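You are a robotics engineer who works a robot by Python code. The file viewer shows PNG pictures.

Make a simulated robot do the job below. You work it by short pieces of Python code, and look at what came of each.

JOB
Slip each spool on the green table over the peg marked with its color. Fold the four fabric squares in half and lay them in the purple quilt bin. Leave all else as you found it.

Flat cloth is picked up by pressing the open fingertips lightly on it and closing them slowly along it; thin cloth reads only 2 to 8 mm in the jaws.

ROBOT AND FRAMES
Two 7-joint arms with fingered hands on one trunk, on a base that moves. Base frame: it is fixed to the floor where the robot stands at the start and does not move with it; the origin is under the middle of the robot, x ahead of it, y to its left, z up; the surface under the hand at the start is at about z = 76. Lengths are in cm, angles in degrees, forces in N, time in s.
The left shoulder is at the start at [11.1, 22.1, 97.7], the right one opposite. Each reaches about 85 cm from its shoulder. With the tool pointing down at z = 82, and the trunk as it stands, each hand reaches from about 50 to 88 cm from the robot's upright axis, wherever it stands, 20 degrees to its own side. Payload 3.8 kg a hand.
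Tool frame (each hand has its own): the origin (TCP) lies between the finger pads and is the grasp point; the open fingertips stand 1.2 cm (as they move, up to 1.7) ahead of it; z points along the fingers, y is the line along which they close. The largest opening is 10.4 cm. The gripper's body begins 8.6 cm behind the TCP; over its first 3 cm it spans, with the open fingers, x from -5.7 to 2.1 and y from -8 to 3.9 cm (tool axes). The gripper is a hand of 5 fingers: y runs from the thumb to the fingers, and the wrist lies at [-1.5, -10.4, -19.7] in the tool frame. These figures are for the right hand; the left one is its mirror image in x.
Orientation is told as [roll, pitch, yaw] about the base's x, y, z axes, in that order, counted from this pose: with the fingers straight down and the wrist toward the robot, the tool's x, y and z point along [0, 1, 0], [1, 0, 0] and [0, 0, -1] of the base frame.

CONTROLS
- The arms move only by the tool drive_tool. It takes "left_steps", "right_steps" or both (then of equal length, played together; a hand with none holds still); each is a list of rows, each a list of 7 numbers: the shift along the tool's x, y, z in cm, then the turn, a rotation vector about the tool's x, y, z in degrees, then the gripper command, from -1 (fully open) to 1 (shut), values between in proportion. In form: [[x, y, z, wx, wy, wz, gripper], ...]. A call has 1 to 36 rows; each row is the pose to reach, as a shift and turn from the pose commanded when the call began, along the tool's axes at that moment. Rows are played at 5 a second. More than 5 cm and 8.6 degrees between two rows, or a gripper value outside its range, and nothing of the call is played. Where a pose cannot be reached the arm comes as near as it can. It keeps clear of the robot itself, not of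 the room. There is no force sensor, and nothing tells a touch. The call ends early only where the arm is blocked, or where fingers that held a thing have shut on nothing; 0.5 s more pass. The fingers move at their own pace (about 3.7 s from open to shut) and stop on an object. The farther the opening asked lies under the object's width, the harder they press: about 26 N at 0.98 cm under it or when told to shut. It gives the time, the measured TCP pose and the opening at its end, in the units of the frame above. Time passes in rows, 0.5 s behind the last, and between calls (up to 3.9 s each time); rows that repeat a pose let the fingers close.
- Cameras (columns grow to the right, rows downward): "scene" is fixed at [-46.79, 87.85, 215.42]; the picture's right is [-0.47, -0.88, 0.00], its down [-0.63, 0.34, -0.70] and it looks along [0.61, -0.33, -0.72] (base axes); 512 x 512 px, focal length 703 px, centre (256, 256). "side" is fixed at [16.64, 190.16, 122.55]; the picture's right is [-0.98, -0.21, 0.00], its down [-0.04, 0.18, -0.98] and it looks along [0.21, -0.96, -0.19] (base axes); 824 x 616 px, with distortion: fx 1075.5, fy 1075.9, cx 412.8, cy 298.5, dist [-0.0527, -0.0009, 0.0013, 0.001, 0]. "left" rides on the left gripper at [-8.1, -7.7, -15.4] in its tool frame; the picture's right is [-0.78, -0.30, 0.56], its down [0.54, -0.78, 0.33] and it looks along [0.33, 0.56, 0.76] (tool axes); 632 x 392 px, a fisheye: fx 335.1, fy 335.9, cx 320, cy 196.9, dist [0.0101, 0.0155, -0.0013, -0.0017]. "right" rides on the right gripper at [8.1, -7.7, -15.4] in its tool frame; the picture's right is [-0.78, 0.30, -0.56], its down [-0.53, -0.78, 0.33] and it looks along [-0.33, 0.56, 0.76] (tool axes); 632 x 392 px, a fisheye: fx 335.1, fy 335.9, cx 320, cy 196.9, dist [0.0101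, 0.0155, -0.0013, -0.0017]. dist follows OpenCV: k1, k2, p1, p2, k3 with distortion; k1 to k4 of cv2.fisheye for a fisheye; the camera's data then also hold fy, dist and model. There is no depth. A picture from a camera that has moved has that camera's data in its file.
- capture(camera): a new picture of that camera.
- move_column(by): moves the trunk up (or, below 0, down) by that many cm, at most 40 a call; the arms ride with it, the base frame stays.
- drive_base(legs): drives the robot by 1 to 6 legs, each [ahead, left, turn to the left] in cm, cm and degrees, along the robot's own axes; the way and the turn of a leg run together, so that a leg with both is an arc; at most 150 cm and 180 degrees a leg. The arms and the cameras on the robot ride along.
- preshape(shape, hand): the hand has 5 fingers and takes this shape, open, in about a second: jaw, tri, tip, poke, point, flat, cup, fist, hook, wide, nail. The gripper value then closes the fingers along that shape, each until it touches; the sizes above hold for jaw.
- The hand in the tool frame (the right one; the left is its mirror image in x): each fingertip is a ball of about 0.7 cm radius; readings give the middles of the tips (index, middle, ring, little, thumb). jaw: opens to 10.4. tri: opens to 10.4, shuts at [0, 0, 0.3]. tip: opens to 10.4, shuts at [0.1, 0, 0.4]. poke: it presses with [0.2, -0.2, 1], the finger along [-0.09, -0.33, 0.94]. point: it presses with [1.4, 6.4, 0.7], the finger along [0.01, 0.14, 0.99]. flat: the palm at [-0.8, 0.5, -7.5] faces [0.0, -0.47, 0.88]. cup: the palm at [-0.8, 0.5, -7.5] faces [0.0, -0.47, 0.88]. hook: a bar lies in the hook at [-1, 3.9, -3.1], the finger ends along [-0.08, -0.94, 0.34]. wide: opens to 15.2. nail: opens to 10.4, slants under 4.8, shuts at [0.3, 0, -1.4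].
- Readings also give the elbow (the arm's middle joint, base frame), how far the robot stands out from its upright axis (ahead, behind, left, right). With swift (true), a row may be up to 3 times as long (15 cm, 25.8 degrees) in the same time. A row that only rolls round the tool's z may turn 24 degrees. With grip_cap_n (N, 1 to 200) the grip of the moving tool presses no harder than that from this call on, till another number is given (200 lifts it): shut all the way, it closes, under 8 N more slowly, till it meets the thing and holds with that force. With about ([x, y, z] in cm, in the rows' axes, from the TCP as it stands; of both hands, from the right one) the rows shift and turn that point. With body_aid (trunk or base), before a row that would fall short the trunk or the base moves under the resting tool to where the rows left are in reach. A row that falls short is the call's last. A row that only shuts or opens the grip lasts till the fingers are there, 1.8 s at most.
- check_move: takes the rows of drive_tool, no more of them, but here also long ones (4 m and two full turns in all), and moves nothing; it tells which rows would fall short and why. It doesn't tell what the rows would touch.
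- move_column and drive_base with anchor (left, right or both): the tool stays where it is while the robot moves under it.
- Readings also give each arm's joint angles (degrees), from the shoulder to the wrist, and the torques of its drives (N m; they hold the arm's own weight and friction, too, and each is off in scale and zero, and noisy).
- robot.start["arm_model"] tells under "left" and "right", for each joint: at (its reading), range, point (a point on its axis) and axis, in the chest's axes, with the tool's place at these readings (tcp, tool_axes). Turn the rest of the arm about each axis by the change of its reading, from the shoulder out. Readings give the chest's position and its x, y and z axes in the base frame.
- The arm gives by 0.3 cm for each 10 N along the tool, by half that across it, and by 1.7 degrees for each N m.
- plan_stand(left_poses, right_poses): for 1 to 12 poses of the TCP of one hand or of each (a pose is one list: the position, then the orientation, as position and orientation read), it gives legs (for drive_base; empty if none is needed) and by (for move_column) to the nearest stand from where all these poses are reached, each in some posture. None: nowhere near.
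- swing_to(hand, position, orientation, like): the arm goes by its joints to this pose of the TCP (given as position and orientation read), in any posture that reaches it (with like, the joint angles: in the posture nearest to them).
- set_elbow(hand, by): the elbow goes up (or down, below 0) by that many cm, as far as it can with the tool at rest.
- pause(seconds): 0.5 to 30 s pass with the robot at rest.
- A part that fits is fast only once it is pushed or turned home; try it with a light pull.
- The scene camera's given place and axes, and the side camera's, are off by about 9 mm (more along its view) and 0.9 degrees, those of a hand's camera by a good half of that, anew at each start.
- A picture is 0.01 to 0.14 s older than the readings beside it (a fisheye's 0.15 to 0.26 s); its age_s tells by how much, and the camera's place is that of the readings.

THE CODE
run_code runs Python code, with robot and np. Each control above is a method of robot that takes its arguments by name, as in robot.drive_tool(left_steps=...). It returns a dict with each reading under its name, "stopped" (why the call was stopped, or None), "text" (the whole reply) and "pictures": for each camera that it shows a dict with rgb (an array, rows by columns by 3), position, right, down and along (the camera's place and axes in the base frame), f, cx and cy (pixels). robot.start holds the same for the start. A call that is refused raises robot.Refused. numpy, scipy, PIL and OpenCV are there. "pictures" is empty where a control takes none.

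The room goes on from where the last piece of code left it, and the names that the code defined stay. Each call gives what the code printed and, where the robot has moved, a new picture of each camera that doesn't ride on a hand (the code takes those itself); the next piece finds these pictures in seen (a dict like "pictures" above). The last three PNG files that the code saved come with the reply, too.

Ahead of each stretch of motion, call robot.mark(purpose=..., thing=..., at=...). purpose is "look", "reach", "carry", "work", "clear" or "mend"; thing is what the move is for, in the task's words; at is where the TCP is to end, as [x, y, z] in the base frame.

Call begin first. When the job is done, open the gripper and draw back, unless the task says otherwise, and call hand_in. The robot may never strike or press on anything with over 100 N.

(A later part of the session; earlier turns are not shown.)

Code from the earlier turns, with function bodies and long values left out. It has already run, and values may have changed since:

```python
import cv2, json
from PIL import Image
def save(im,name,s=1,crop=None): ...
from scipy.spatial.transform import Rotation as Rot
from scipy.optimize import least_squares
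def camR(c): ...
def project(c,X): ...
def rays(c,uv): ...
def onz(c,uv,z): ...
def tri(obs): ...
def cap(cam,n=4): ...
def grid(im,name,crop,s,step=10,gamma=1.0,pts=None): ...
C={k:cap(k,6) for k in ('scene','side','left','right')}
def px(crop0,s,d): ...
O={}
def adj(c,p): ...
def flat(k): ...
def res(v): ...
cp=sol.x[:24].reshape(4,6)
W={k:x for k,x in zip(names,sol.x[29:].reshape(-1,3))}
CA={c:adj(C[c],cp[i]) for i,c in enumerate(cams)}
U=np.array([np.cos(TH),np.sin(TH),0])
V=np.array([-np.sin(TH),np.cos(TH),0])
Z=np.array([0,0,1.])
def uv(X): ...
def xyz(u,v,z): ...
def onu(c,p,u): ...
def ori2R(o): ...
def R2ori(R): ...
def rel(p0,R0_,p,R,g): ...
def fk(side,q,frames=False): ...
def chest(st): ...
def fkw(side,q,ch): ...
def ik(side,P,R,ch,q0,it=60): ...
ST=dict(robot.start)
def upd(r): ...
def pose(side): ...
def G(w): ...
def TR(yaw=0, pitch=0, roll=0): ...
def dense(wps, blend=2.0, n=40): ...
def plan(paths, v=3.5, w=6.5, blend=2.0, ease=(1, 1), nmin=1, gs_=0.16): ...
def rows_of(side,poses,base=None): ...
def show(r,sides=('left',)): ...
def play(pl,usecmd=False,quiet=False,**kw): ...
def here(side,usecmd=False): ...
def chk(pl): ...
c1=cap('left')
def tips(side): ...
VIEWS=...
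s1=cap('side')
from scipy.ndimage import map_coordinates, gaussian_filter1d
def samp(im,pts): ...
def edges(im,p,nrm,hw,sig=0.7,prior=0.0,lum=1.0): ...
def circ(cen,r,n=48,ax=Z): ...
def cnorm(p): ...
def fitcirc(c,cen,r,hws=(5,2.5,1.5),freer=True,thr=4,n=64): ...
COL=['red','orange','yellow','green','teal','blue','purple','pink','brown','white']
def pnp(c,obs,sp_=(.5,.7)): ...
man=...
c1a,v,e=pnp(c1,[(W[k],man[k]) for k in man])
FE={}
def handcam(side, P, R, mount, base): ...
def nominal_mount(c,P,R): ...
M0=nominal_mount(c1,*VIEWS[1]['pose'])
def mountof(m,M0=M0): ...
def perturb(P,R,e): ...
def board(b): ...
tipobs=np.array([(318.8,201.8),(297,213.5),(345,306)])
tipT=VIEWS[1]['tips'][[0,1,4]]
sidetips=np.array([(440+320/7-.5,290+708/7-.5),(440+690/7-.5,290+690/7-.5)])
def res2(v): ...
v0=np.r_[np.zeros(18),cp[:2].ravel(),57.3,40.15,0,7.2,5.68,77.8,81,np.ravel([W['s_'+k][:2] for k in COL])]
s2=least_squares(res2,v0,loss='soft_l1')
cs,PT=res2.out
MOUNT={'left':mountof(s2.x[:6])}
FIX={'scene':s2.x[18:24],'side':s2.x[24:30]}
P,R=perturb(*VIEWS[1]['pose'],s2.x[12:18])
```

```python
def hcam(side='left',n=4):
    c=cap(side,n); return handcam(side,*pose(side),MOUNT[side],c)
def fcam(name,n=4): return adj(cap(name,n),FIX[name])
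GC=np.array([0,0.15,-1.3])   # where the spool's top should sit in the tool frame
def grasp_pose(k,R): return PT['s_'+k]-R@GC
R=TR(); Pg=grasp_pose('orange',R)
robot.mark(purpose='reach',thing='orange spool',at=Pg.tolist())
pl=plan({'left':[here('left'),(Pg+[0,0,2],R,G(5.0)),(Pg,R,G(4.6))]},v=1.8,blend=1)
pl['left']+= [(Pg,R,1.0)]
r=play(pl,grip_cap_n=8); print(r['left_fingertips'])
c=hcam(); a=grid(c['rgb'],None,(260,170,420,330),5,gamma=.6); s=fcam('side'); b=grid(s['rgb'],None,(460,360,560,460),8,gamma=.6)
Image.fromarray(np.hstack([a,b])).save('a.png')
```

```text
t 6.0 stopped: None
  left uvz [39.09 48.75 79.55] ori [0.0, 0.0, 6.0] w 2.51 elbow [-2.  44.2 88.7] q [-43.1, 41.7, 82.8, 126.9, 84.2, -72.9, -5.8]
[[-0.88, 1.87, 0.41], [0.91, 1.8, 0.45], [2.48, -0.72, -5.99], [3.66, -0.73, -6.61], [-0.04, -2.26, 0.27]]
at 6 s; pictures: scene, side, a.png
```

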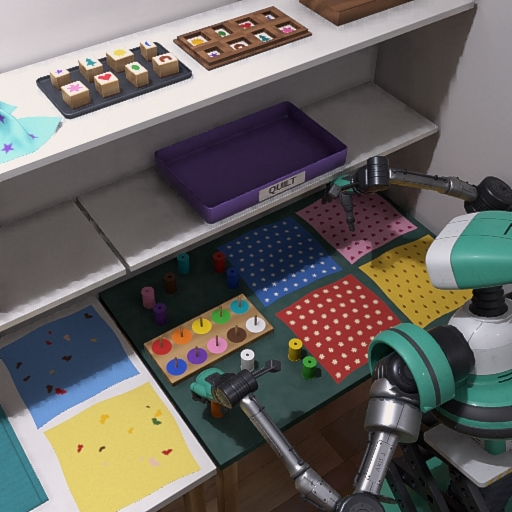

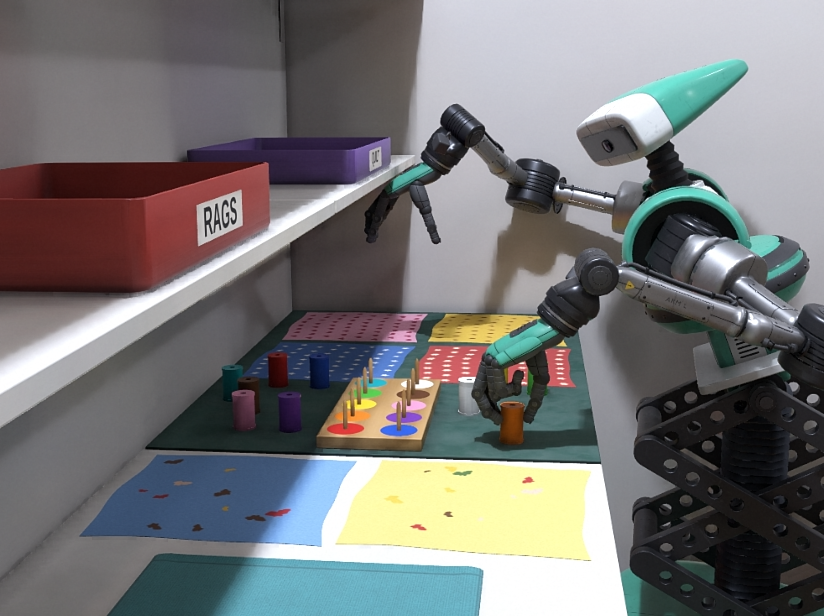

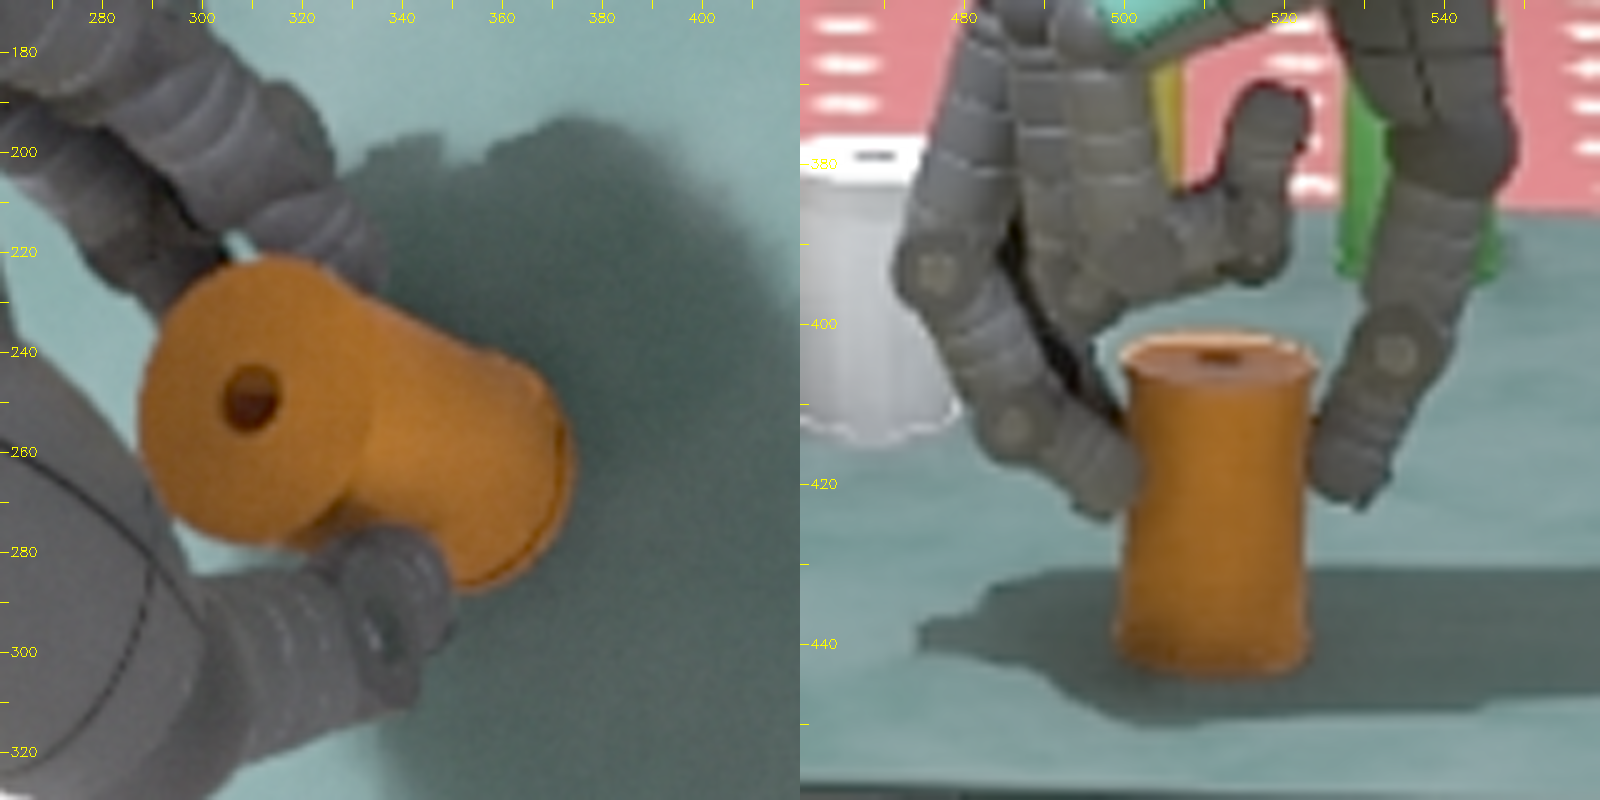

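```python
HS=5.0; RF=1.605; RB=1.5
def spool_curves(c,T,ax):
    # ax points up along the spool; returns lists of (3D points, image normals, weight)
    out=[]; vd=c['position']-T; vd-=ax*(vd@ax); dist=np.linalg.norm(vd); vd/=dist; sd=np.cross(ax,vd)
    def ring(cen,r,a):
        d=np.cos(a)[:,None]*vd+np.sin(a)[:,None]*sd; t=-np.sin(a)[:,None]*vd+np.cos(a)[:,None]*sd
        return cen+r*d,t,d
    out.append(ring(T,RF,np.radians(np.arange(90,271,6.))))
    out.append(ring(T,0.39,np.radians(np.arange(0,360,15.))))
    out.append(ring(T-ax*HS,RF,np.radians(np.arange(-72,73,6.))))
    for sg in (1,-1):
        a=sg*np.arccos(RB/dist); d=np.cos(a)*vd+np.sin(a)*sd; h=np.linspace(.9,4.2,14)
        out.append((T-h[:,None]*ax+RB*d,np.tile(ax,(14,1)),np.tile(d,(14,1))))
    return [np.vstack([o[i] for o in out]) for i in range(3)]+[np.concatenate([np.full(len(o[0]),i) for i,o in enumerate(out)])]
def curve_px(c,X,t,d):
    p=project(c,X); tg=project(c,X+.01*t)-p; n=np.stack([tg[:,1],-tg[:,0]],1); n/=np.linalg.norm(n,axis=1)[:,None]+1e-12
    n*=np.sign(((project(c,X+.01*d)-p)*n).sum(1))[:,None]; return p,n
def axof(a): v=U*a[0]+V*a[1]+Z; return v/np.linalg.norm(v)
def color_edges(im,p,n,hw,inside=None):
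    e,g=edges(im,p,n,hw,prior=.6)
    return e,g
def fitspool(cams,T0,a0=(0,0),zsig=.04,hws=(4,2.5,1.5,1.5),use=None):
    v=np.r_[T0,a0]; cams=[dict(c) for c in cams]
    for hw in hws:
        ob=[]
        for c in cams:
            X,t,d,kind=spool_curves(c,v[:3],axof(v[3:])); p,n=curve_px(c,X,t,d)
            fish=c.get('model')=='fisheye'
            im=255*(np.asarray(c['rgb'],float)/255)**.8
            e,g=edges(im,p,n,hw if fish else min(hw,2.5),prior=.6,lum=.6); m=g>2.0
            if not fish: m&=(kind>=3)
            ob.append((c,e,n,m,kind))
        def f(v,split=False):
            r=[]
            for c,e,n,m,kind in ob:
                X=spool_curves(c,v[:3],axof(v[3:5]))[0]; r.append(((project(c,X)-e)*n).sum(1)[m])
            if split: return r
            return np.concatenate(r)
        sc=max(.3,hw/5)
        def ff(v):
            r=f(v); r=np.sign(r)*sc*np.sqrt(np.log1p((r/sc)**2))
            return np.r_[r,(v[2]-T0[2])/zsig*1.0,(v[3:]-a0)*3]
        v=least_squares(ff,v).x
    rs=f(v,True); q=[[ (int((abs(r[o[4][o[3]]==k])<.6).sum())) for k in range(5)] for r,o in zip(rs,ob)]
    return v[:3],axof(v[3:]),q
def draw_spool(c,T,ax,crop,s,extra=None,gamma=.7):
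    pts=project(c,spool_curves(c,T,ax)[0])
    if extra is not None: pts=np.vstack([pts,project(c,extra)])
    a=grid(c['rgb'],None,crop,s,gamma=gamma,step=0)
    for u_,v_ in pts: cv2.circle(a,(int((u_-crop[0]+.5)*s),int((v_-crop[1]+.5)*s)),1,(0,255,255),-1)
    return a
def fitcam(c,ks,hws=(5,3,1.5,1.5),sp_=(.3,.15)):
    v=np.zeros(6); im=np.asarray(c['rgb'],float)
    cc=[circ(PT['d_'+k],2.46,48) for k in ks]
    for hw in hws:
        ca=adj(c,v); Xs=[];es=[];ns=[];ids=[]
        for i,(X,d) in enumerate(cc):
            p=project(ca,X); n=cnorm(p); e,g=edges(im,p,n,hw,prior=.5); m=g>3.5
            Xs.append(X[m]); es.append(e[m]); ns.append(n[m]); ids+=[i]*int(m.sum())
        X=np.vstack(Xs); e=np.vstack(es); n=np.vstack(ns); sc=max(.3,hw/5)
        f=lambda v:((project(adj(c,v),X)-e)*n).sum(1)
        def ff(v):
            r=f(v); return np.r_[np.sign(r)*sc*np.sqrt(np.log1p((r/sc)**2)),v[:3]/sp_[0]*.7,v[3:]/sp_[1]*.7]
        v=least_squares(ff,v).x
    r=f(v); ids=np.array(ids)
    return adj(c,v),v,{k:int((abs(r[ids==i])<.6).sum()) for i,k in enumerate(ks)}
# check on the standing spool and on the held one
c1c=dict(cs['L1']); T,ax,q=fitspool([c1c],PT['s_orange']); print('standing',uv(T-PT['s_orange']).round(2),np.degrees(uv(ax))[:2].round(1),q)
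T,ax,q=fitspool([c],PT['s_orange']); print('held',uv(T-PT['s_orange']).round(2),np.degrees(uv(ax))[:2].round(1),q)
T,ax,q=fitspool([c,s],PT['s_orange']); print('held+side',uv(T-PT['s_orange']).round(2),np.degrees(uv(ax))[:2].round(1),q)
P,R=pose('left'); HELD=(R.T@(T-P),R.T@ax); print(HELD)
TIPZ=81.6
Ph=PT['d_orange'].copy(); Ph[2]=TIPZ+.9; Ph=Ph-TR()@(HELD[0]-HS*HELD[1])
robot.mark(purpose='carry',thing='orange spool',at=(Ph-[0,0,4.9]).tolist())
pl=plan({'left':[here('left'),(P+[0,0,8.0],TR(),1.),(Ph+[0,0,1.2]-U*2,TR(),1.),(Ph,TR(),1.)]},v=3,blend=[0,5,2,0]); print(len(pl['left']),chk(pl))
r=play(pl)
def survey(k,free,side=True,name='a.png'):
    c=hcam(); ca,v,q=fitcam(c,free); P,R=pose('left'); print('cam corr',uv(v[:3]).round(2),v[3:].round(2),q)
    Rc=Rot.from_rotvec(np.radians(v[3:])).as_matrix()
    T0=ca['position']+Rc@(P+R@HELD[0]-c['position']); a0=uv(Rc@R@HELD[1]); a0=a0[:2]/a0[2]
    s=fcam('side')
    T1,ax1,q1=fitspool([ca],T0,a0,zsig=.06); print(' hand only: bottom-peg',uv(T1-HS*ax1-PT['d_'+k]).round(2),'tilt',np.degrees(uv(ax1))[:2].round(1),q1)
    T,ax,q=fitspool([ca,s],T0,a0,zsig=.06) if side else (T1,ax1,q1); print(' both     : bottom-peg',uv(T-HS*ax-PT['d_'+k]).round(2),'tilt',np.degrees(uv(ax))[:2].round(1),q,'moved in hand',uv(T-T0).round(2))
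    ex=np.vstack([circ(PT['d_'+j],2.46,24)[0] for j in free]+[PT['d_'+k]+[0,0,h] for h in np.linspace(0,4,9)])
    ps=project(s,T)[0].astype(int)
    a=draw_spool(ca,T,ax,(260,160,500,360),4,ex); b=draw_spool(s,T,ax,(ps[0]-35,ps[1]-15,ps[0]+35,ps[1]+85),8,[PT['d_'+k]+[0,0,h] for h in np.linspace(0,4,9)])
    Image.fromarray(np.hstack([a,b])).save(name)
    return T,ax
T,ax=survey('orange',COL)
```

```text
standing [ 0.   -0.01 -0.  ] [-0.1  0.6] [[8, 18, 7, 9, 0]]
held [-0.18 -0.06 -0.  ] [-1.2 -0.9] [[15, 15, 7, 6, 3]]
held+side [-0.19 -0.06  0.01] [-1.  -0.8] [[18, 13, 10, 10, 3], [0, 0, 0, 8, 3]]
(array([-0.0660515 , -0.01743663, -1.25135107]), array([-0.01375209, -0.01659976, -0.99976764]))
11 every row is in reach
time_s: 8.0
left_position: [45.1, 51.81, 87.51]
left_orientation: [0.1, 0.2, 6.0]
left_grip_width: 0.0
left_shape: tri
left_fingertips: [[-0.92, 0.64, 0.39], [0.93, 0.32, 0.32], [2.51, -0.74, -5.55], [3.61, -0.76, -6.09], [-0.05, -0.67, 0.32]]
left_joint angles: [-43.2, 69.3, 87.4, 112.9, 84.8, -76.9, 7.9]
left_joint torques: [5.08, 4.12, 5.63, 0.78, -0.11, 0.92, 0.02]
left_elbow: [4.39, 50.51, 94.2]
right_position: [59.39, 5.22, 96.11]
right_orientation: [-0.4, 0.2, -0.2]
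right_grip_width: 10.37
right_shape: jaw
right_fingertips: [[0.65, 5.78, 0.37], [-1.07, 5.94, 0.4], [-2.81, 5.91, 0.02], [
t 8.0 stopped: stopped in row 7 (left hand): the held thing left the tool; the commanded pose is now the measured one
  left uvz [50.27 46.81 87.51] ori [0.1, 0.2, 6.0] w 0.0 elbow [ 9.6 49.8 94.2] q [-43.2, 69.3, 87.4, 112.9, 84.8, -76.9, 7.9]
cam corr [ 0.14 -0.04 -0.14] [ 0.01  0.04 -0.05] {'red': 17, 'orange': 15, 'yellow': 17, 'green': 30, 'teal': 20, 'blue': 14, 'purple': 25, 'pink': 15, 'brown': 34, 'white': 14}
 hand only: bottom-peg [-11.     1.54   6.02] tilt [ 2.8 -1. ] [[5, 2, 6, 1, 1]]
 both     : bottom-peg [-11.02   1.54   6.03] tilt [ 2.5 -1.3] [[6, 0, 3, 3, 1], [0, 0, 0, 0, 4]] moved in hand [0.06 0.   0.01]
at 8 s; pictures: scene, side, a.png
```

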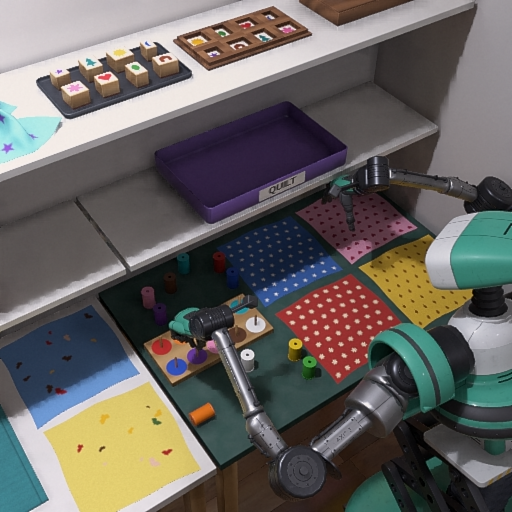

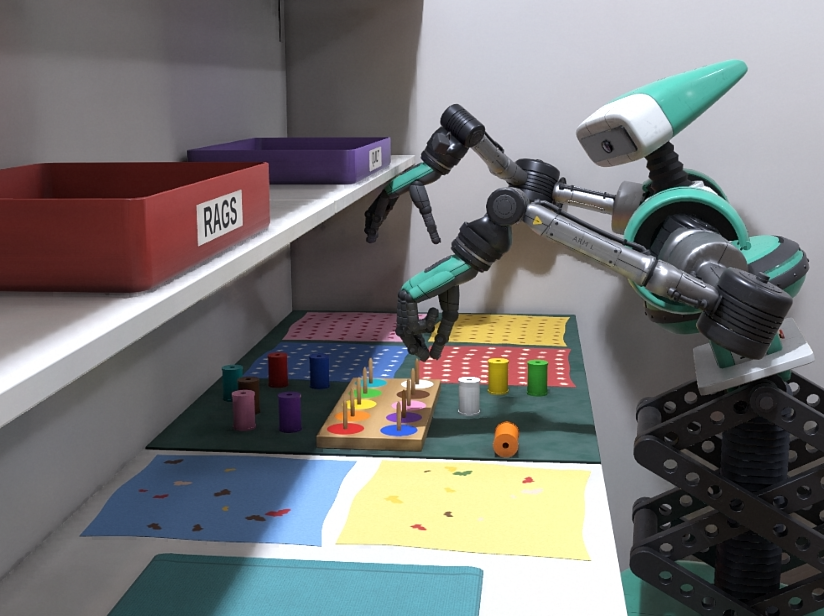

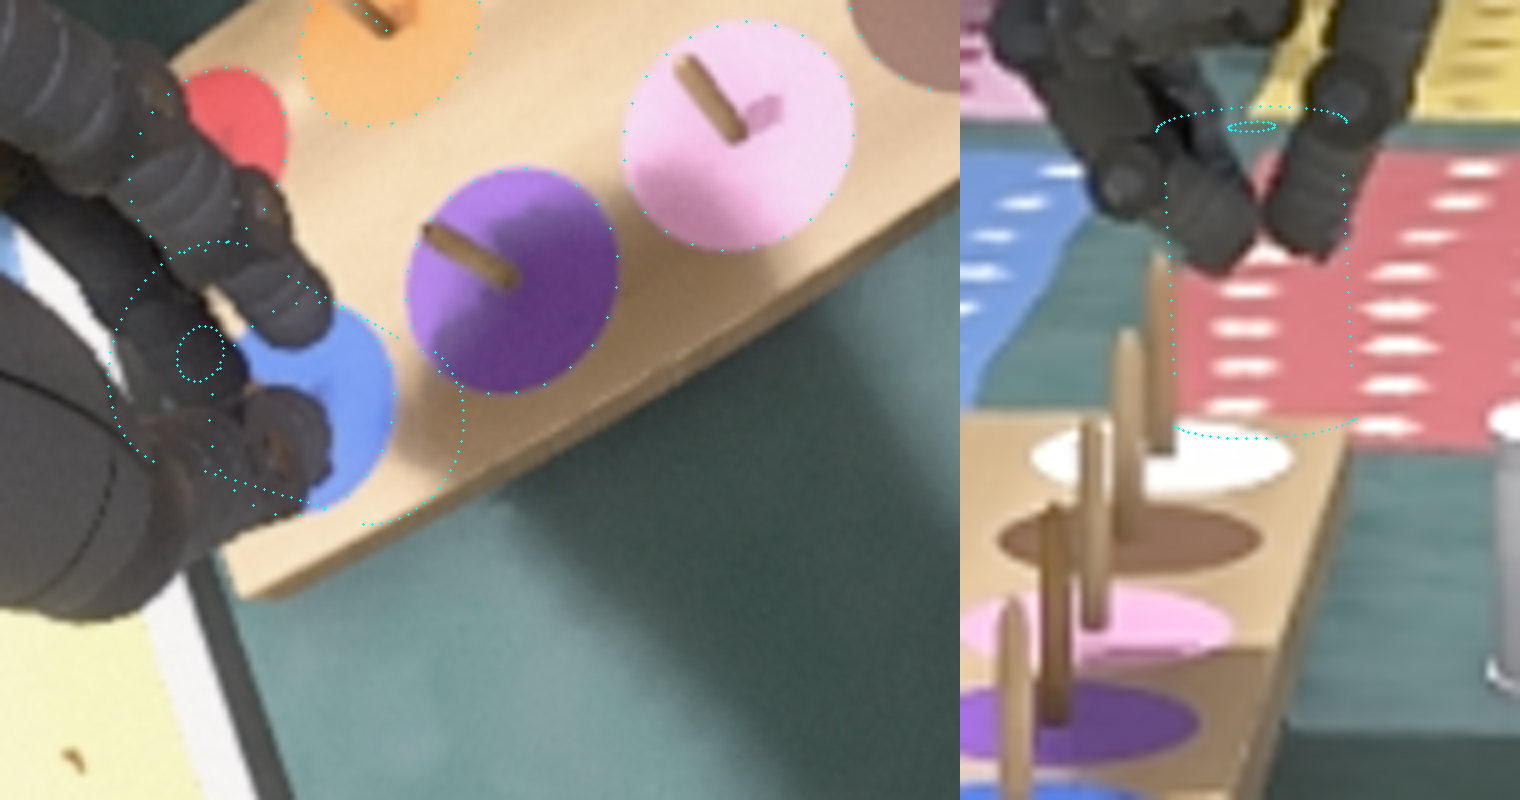

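```python
GC=np.array([0,0.0,-1.9])
R=TR(); Pg=grasp_pose('white',R)
robot.mark(purpose='reach',thing='white spool',at=Pg.tolist())
h=here('left'); h=(h[0],h[1],G(5.2))
pl=plan({'left':[h,(Pg+[0,0,6],R,G(5.2)),(Pg+[0,0,3],R,G(5.2)),(Pg,R,G(4.8))]},v=[1.6,1.4,1.5],blend=[0,3,1,0]); print(len(pl['left']),chk(pl))
pl['left']+= [(Pg,R,1.0)]
r=play(pl,grip_cap_n=16); print(r['left_fingertips'])
c=hcam(); a=grid(c['rgb'],None,(260,170,420,330),5,gamma=.6); s=fcam('side'); ps=project(s,Pg)[0].astype(int); b=grid(s['rgb'],None,(ps[0]-50,ps[1]-60,ps[0]+50,ps[1]+40),8,gamma=.6)
Image.fromarray(np.hstack([a,b])).save('a.png')
T,ax,q=fitspool([c,s],PT['s_white']); print('held+side',uv(T-PT['s_white']).round(2),np.degrees(uv(ax))[:2].round(1),q)
```

```text
13 every row is in reach
t 12.9 stopped: None
  left uvz [45.56 36.4  78.85] ori [0.0, 0.2, 6.0] w 2.42 elbow [ 4.6 48.3 92.3] q [-47.4, 58.5, 76.3, 138.6, 71.0, -67.9, 25.5]
[[-0.95, 1.83, 0.43], [0.89, 1.69, 0.39], [2.5, -0.7, -5.98], [3.6, -0.71, -6.63], [0.06, -2.25, 0.31]]
held+side [-0.07 -0.19  0.  ] [ 0.4 -1.1] [[11, 14, 9, 3, 2], [0, 0, 0, 2, 0]]
at 13 s; pictures: scene, side, a.png
```

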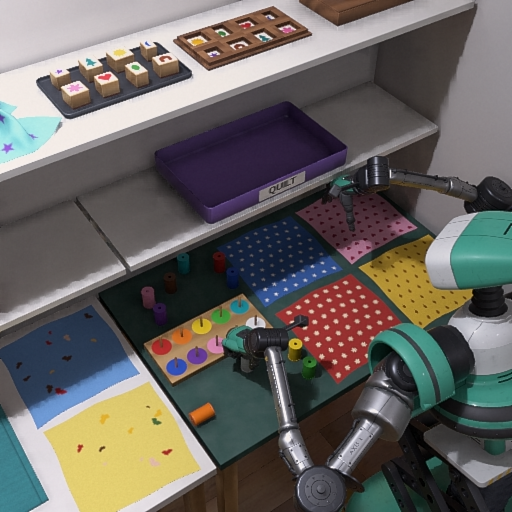

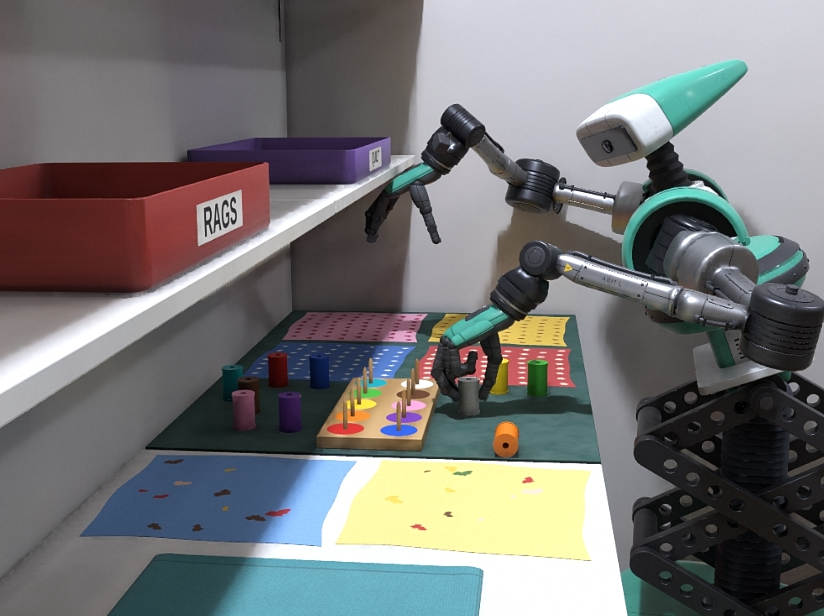

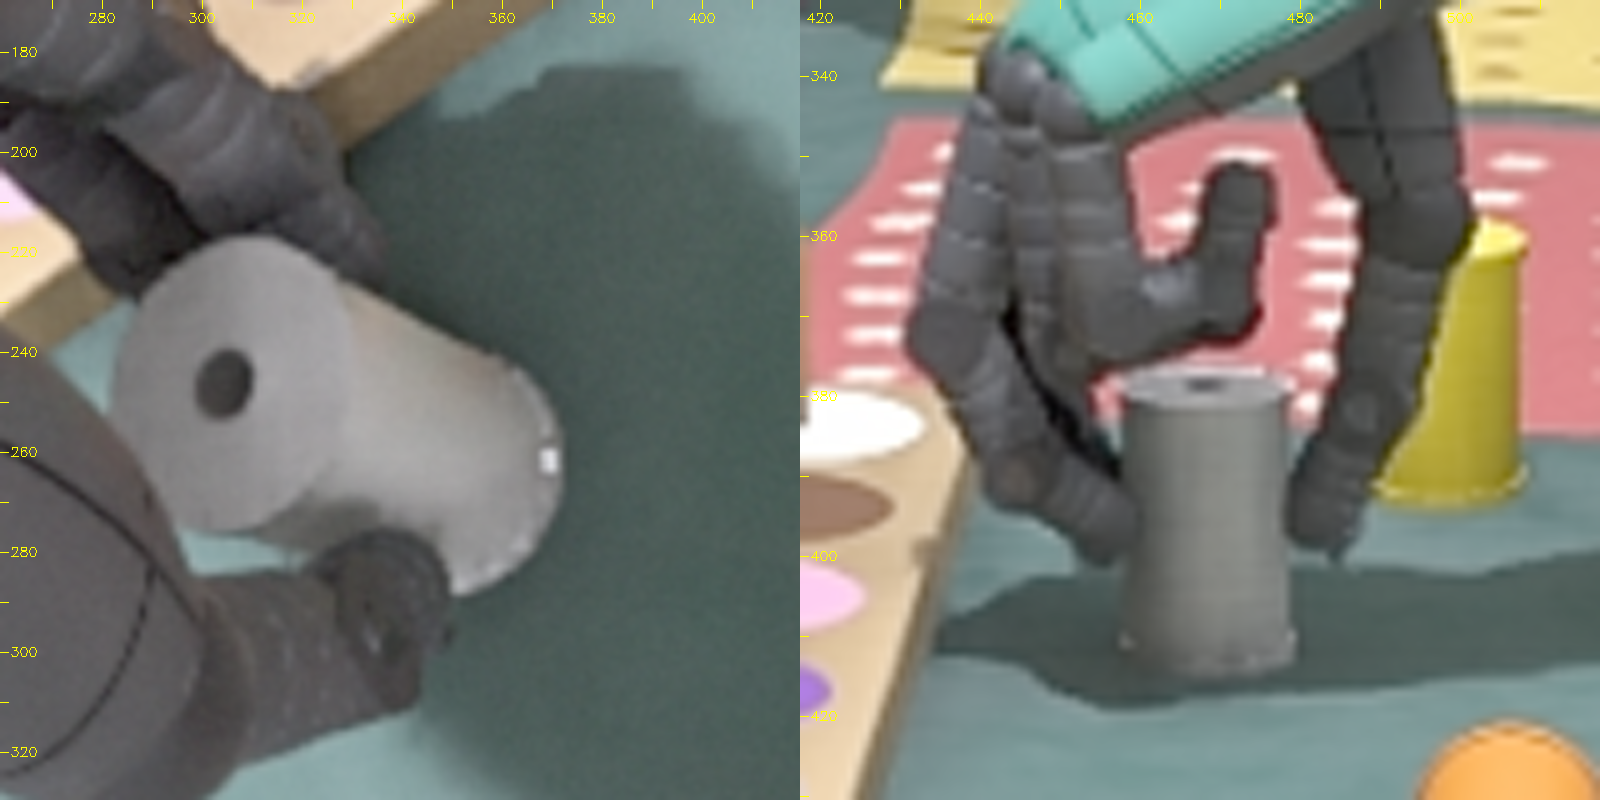

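```python
P,R=pose('left'); HELD=(R.T@(T-P),R.T@ax); print(HELD)
robot.mark(purpose='carry',thing='white spool',at=(PT['d_white']+[0,0,3.1]).tolist())
r=play({'left':[(P+[0,0,z],TR(),1.) for z in (.1,.3,.6,1.0)]}); print(r['left_fingertips'])
def look_held(name='a.png',side=True):
    c=hcam(); s=fcam('side'); P,R=pose('left'); T0=P+R@HELD[0]; a0=uv(R@HELD[1]); a0=a0[:2]/a0[2]
    T,ax,q=fitspool([c,s] if side else [c],T0,a0,zsig=.1); print('moved in hand',uv(T-T0).round(2),'tilt',np.degrees(uv(ax))[:2].round(1),q)
    ps=project(s,P)[0].astype(int)
    Image.fromarray(np.hstack([draw_spool(c,T,ax,(260,170,420,330),5),draw_spool(s,T,ax,(ps[0]-50,ps[1]-60,ps[0]+50,ps[1]+40),8)])).save(name)
    return T,ax
T,ax=look_held()
```

```text
(array([-0.18835256, -0.09340779, -1.94730702]), array([-0.01959649,  0.00334131, -0.99980239]))
t 14.2 stopped: None
  left uvz [45.59 36.4  79.83] ori [-0.2, -0.3, 6.0] w 2.35 elbow [ 4.7 48.3 92.2] q [-46.5, 58.6, 77.5, 138.5, 72.3, -69.0, 25.2]
[[-0.95, 1.83, 0.43], [0.89, 1.69, 0.39], [2.52, -0.53, -6.54], [3.78, -0.48, -7.11], [0.06, -2.25, 0.31]]
moved in hand [-0.03 -0.01  0.  ] tilt [ 0.3 -0.8] [[10, 17, 7, 7, 3], [0, 0, 0, 2, 0]]
at 14 s; pictures: scene, side, a.png
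```

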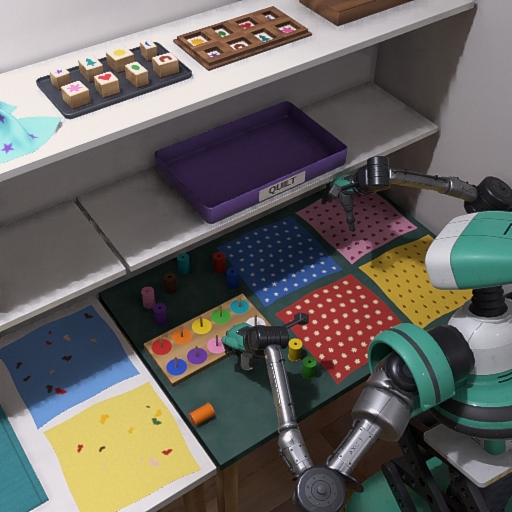

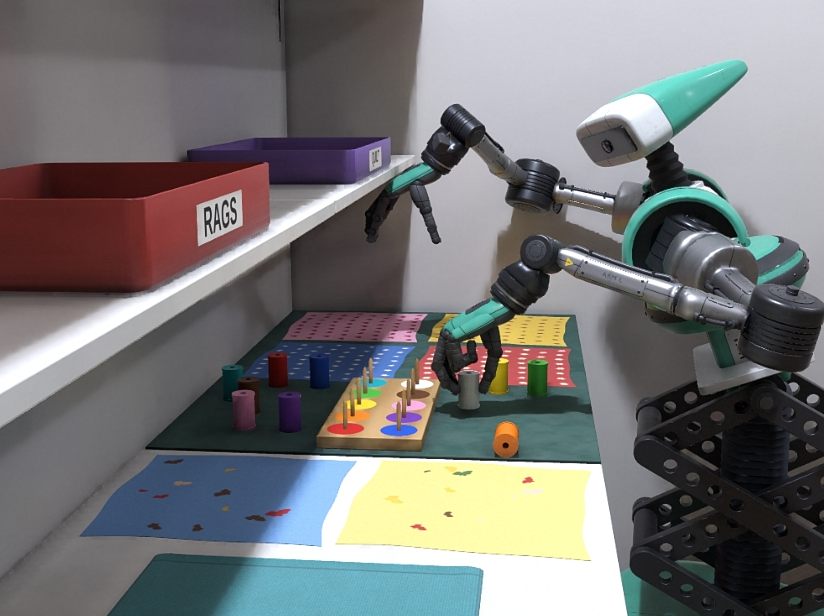

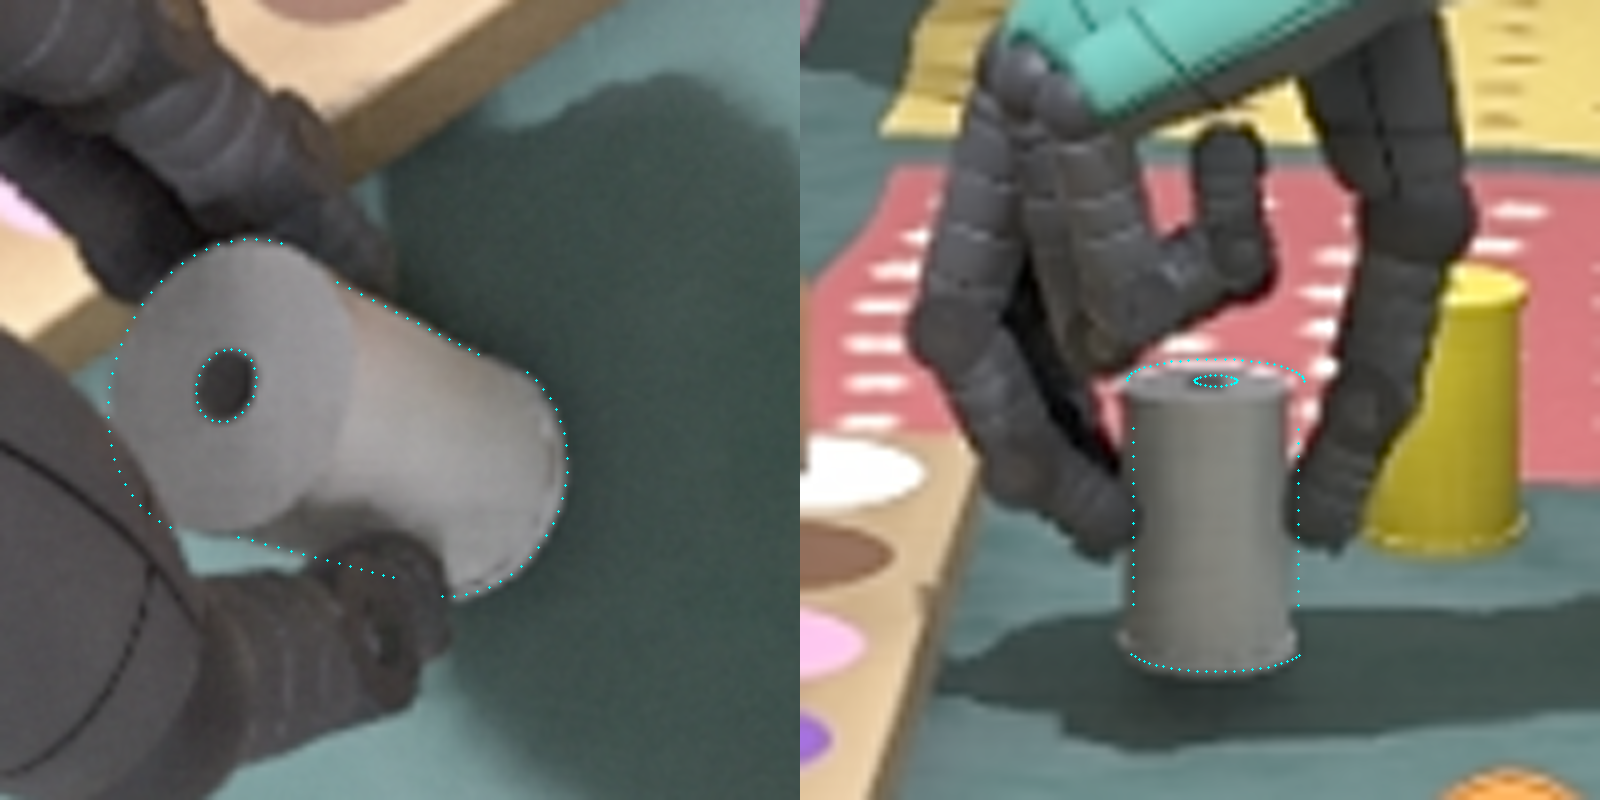

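```python
def edges(im,p,nrm,hw,sig=0.6,prior=0.0,lum=1.0):
    t=np.arange(-hw-2.5,hw+2.51,.25); S=samp(im,p[:,None,:]+t[None,:,None]*nrm[:,None,:])
    S=S-(1-lum)*S.mean(-1,keepdims=True)
    g=np.linalg.norm(gaussian_filter1d(S,sig*4,axis=1,order=1),axis=-1)*4
    lm=np.zeros_like(g,bool); lm[:,1:-1]=(g[:,1:-1]>=g[:,:-2])&(g[:,1:-1]>=g[:,2:])
    gw=g*np.exp(-prior*(t/hw)**2)*lm; gw[:,abs(t)>hw]=0; i=np.clip(gw.argmax(1),1,len(t)-2); k=np.arange(len(p))
    a,b,c_=g[k,i-1],g[k,i],g[k,i+1]; d=np.clip(.5*(a-c_)/(a-2*b+c_-1e-9),-1,1)
    off=t[i]+.25*d; H,Wd=im.shape[:2]
    ok=(gw.max(1)>0)&(p[:,0]>hw+2)&(p[:,0]<Wd-hw-3)&(p[:,1]>hw+2)&(p[:,1]<H-hw-3)
    return p+off[:,None]*nrm,np.where(ok,b,0)
T,ax=look_held(); P,R=pose('left'); HELD=(R.T@(T-P),R.T@ax)
ARMC=np.zeros(3)
def hover_pose(k,Rn,gap=.8):
    # tool pose that holds the spool upright with its lower end 'gap' over the peg's tip
    a=Rn@HELD[1]; rv=np.cross(a,Z); Rn=Rot.from_rotvec(rv/max(np.linalg.norm(rv),1e-9)*np.arccos(np.clip(a@Z,-1,1))).as_matrix()@Rn
    Ph=PT['d_'+k].copy(); Ph[2]=TIPZ+gap
    return Ph-Rn@(HELD[0]-HS*HELD[1])-ARMC,Rn
Ph,Rh=hover_pose('white',TR())
pl=plan({'left':[here('left'),(np.r_[P[:2],Ph[2]+1],TR(),1.),(Ph+[0,0,.8]-U*1.5,Rh,1.),(Ph,Rh,1.)]},v=2.2,blend=[0,4,1.5,0]); print(len(pl['left']),chk(pl))
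r=play(pl)
if not r['stopped']: T,ax=survey('white',COL)
```

```text
moved in hand [-0.05 -0.03  0.03] tilt [ 0.5 -1.3] [[17, 24, 23, 8, 7], [0, 0, 0, 3, 3]]
10 every row is in reach
t 16.6 stopped: None
  left uvz [54.16 28.33 85.38] ori [-1.1, -0.7, 6.0] w 2.35 elbow [18.  49.8 97.7] q [-42.3, 87.2, 77.8, 128.7, 73.2, -73.5, 44.3]
cam corr [ 0.27 -0.06  0.04] [0.03 0.03 0.03] {'red': 9, 'orange': 5, 'yellow': 1, 'green': 13, 'teal': 38, 'blue': 45, 'purple': 47, 'pink': 25, 'brown': 27, 'white': 30}
 hand only: bottom-peg [0.24 0.04 4.79] tilt [-0.5 -1. ] [[15, 24, 15, 11, 7]]
 both     : bottom-peg [0.23 0.04 4.8 ] tilt [-0.4 -1. ] [[15, 24, 15, 11, 7], [0, 0, 0, 13, 9]] moved in hand [-0. -0.  0.]
at 17 s; pictures: scene, side, a.png
```

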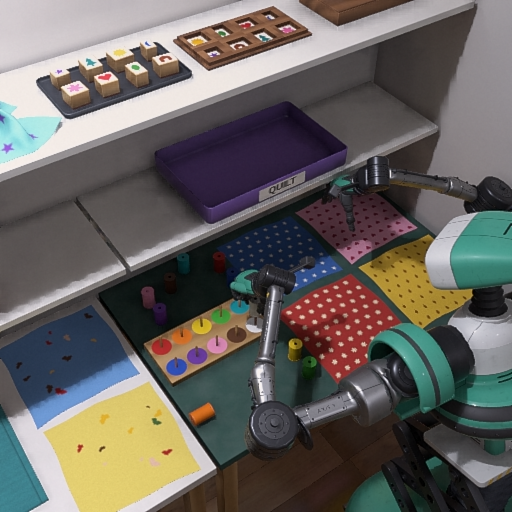

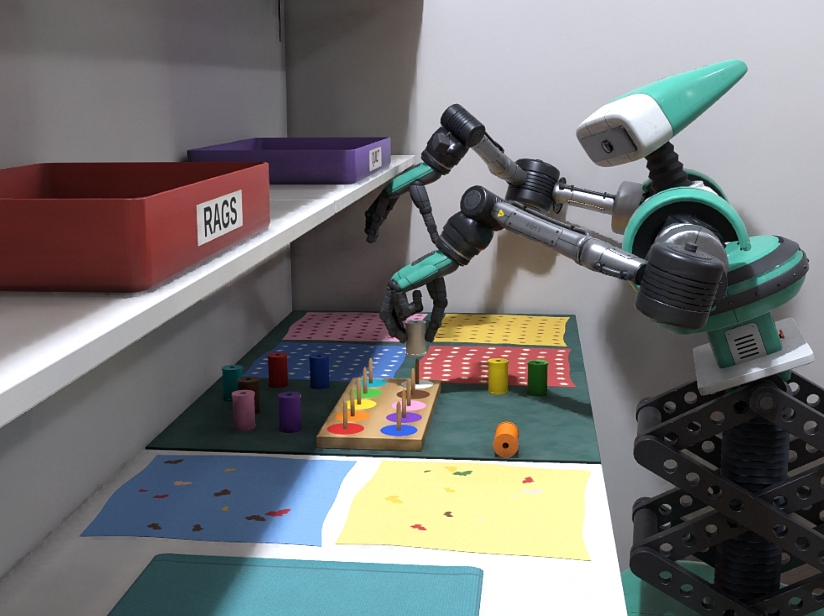

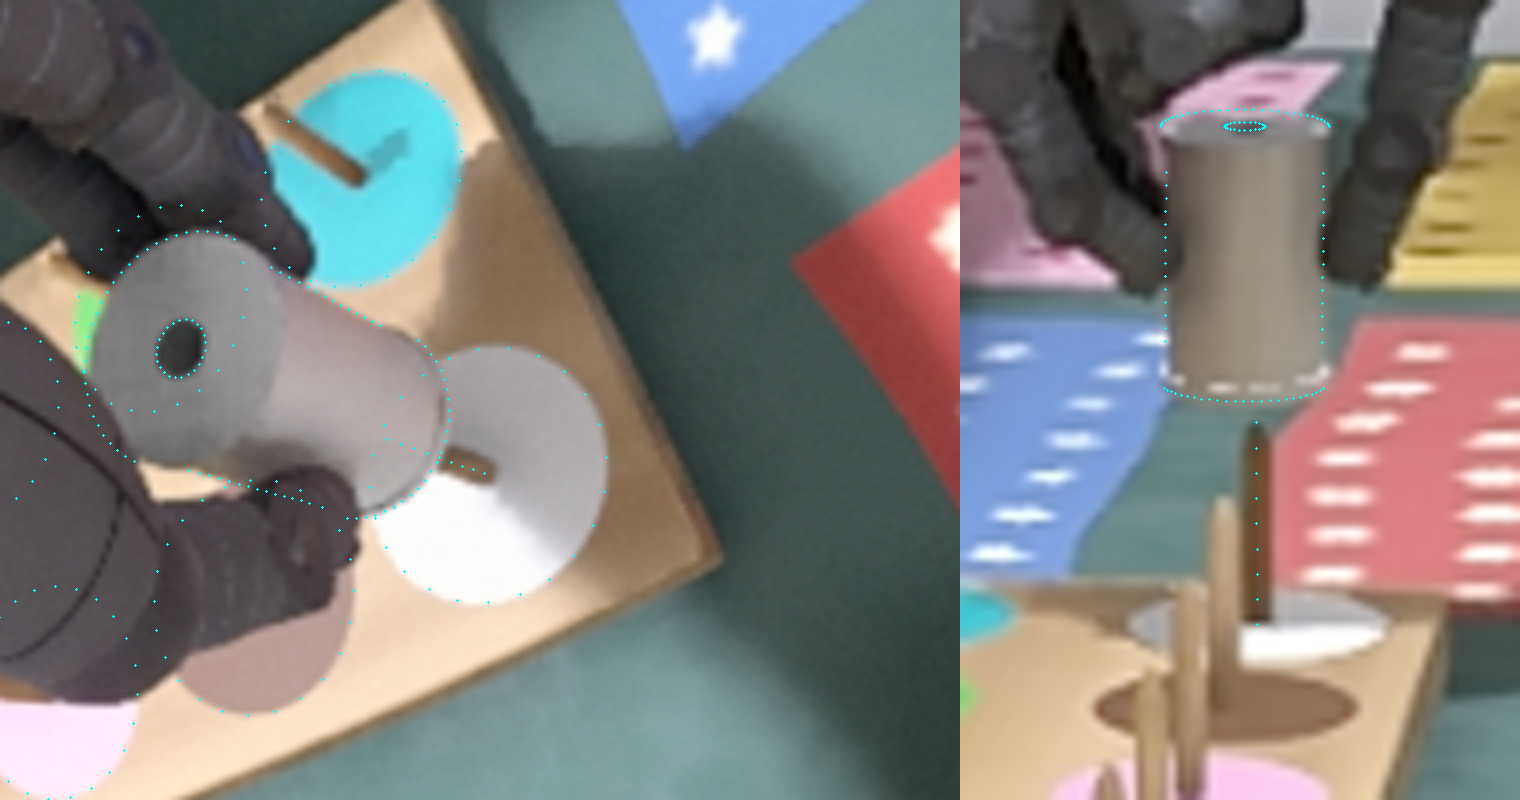

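```python
def insert_rows(k,T,ax,depth=None):
    P,R=pose('left'); B=T-HS*ax; d=PT['d_'+k]-B; gap=B[2]-TIPZ; tot=-d[2]
    lat=np.array([d[0],d[1],0]); zs=[.25*gap,.7*gap,gap+.2,gap+.7,gap+1.4,gap+2.2,gap+3.0,gap+3.6,tot-.03]
    if depth is not None: zs=[z for z in zs if z<=gap+depth+.01]
    return [(P+lat-[0,0,z],R,1.) for z in zs]
r=play({'left':insert_rows('white',T,ax,1.4)})
T,ax=survey('white',COL)
```

```text
t 18.1 stopped: None
  left uvz [53.98 28.25 83.21] ori [-1.2, -0.8, 6.1] w 2.38 elbow [17.5 49.8 97.3] q [-43.6, 85.9, 75.2, 130.1, 70.2, -70.8, 45.5]
cam corr [0.23 0.04 0.09] [ 0.05 -0.01 -0.02] {'red': 3, 'orange': 5, 'yellow': 2, 'green': 13, 'teal': 32, 'blue': 31, 'purple': 44, 'pink': 25, 'brown': 16, 'white': 29}
 hand only: bottom-peg [0.05 0.07 2.68] tilt [-1.  -0.8] [[14, 24, 15, 11, 8]]
 both     : bottom-peg [0.05 0.07 2.68] tilt [-0.9 -0.7] [[14, 24, 14, 11, 8], [0, 0, 0, 8, 9]] moved in hand [-0.02  0.04 -0.01]
at 18 s; pictures: scene, side, a.png
```

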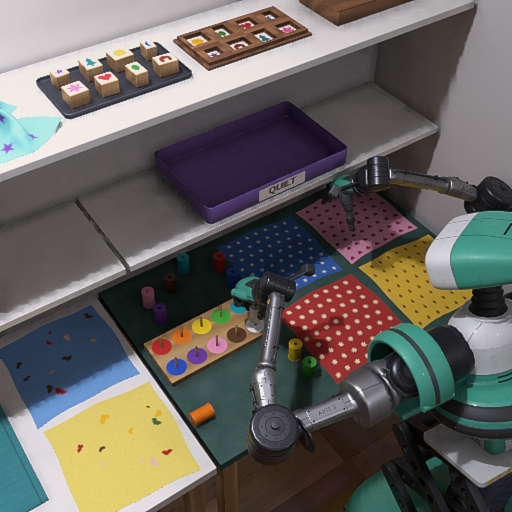

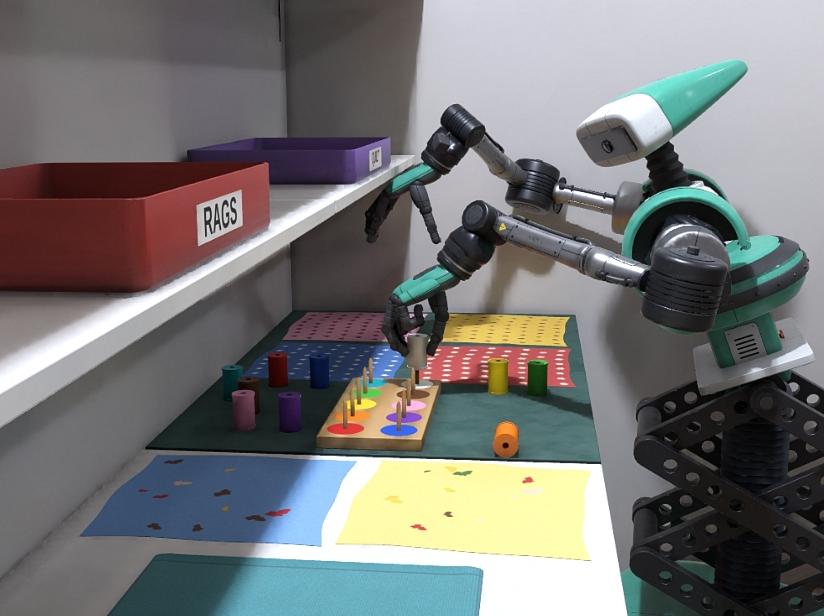

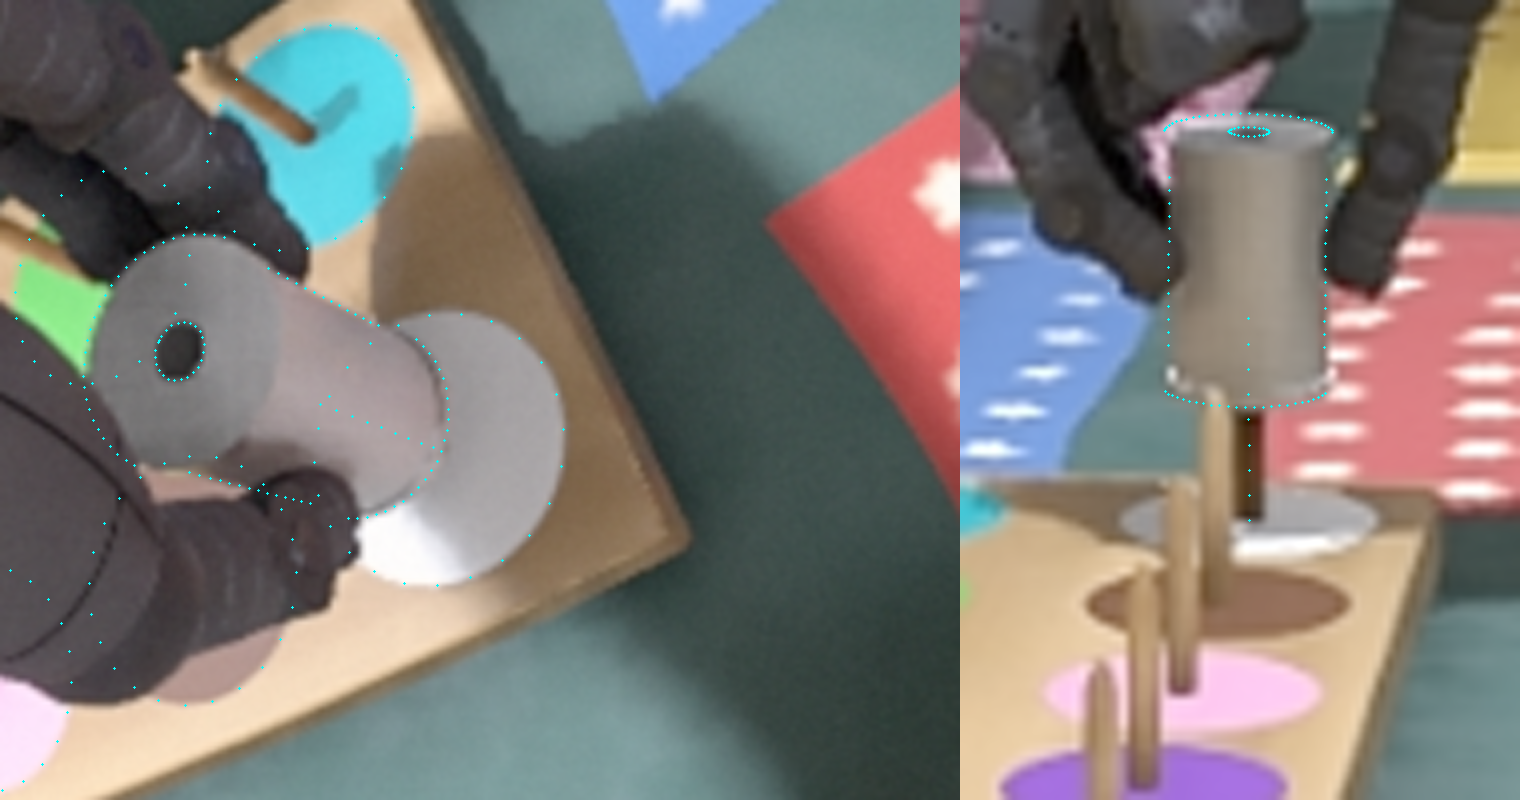

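```python
P,R=pose('left'); B=T-HS*ax; tot=B[2]-PT['d_white'][2]
rows=[(P-U*.03-V*.05-[0,0,z],R,1.) for z in (.6,1.4,2.2,tot-.03)]
r=play({'left':rows})
robot.mark(purpose='clear',thing='white spool',at=(P+[0,0,3]).tolist())
r=play({'left':[(rows[-1][0],R,G(4.2))]},usecmd=True); print(r['left_fingertips'])
s=fcam('side',6); sc=fcam('scene',6)
a=grid(s['rgb'],None,(475,405,535,470),12,gamma=.8); b=grid(sc['rgb'],None,(175,380,235,445),12,gamma=.8)
Image.fromarray(np.hstack([a,b])).save('a.png')
grid(s['rgb'],'b.png',(370,320,470,410),8,gamma=.7)
```

```text
t 19.2 stopped: None
  left uvz [53.96 28.19 80.56] ori [-1.2, -0.8, 6.0] w 2.39 elbow [17.1 49.9 96.9] q [-45.4, 85.2, 72.0, 130.8, 66.3, -67.2, 46.9]
t 20.7 stopped: None
  left uvz [53.95 28.2  80.53] ori [-1.2, -0.7, 6.0] w 4.21 elbow [17.1 49.9 96.9] q [-45.4, 85.2, 72.0, 130.8, 66.3, -67.3, 46.9]
[[-0.86, 2.77, 0.39], [0.92, 2.76, 0.38], [2.51, -0.67, -5.65], [3.56, -0.83, -6.3], [0.1, -2.89, 0.32]]
at 21 s; pictures: scene, side, a.png, b.png
```

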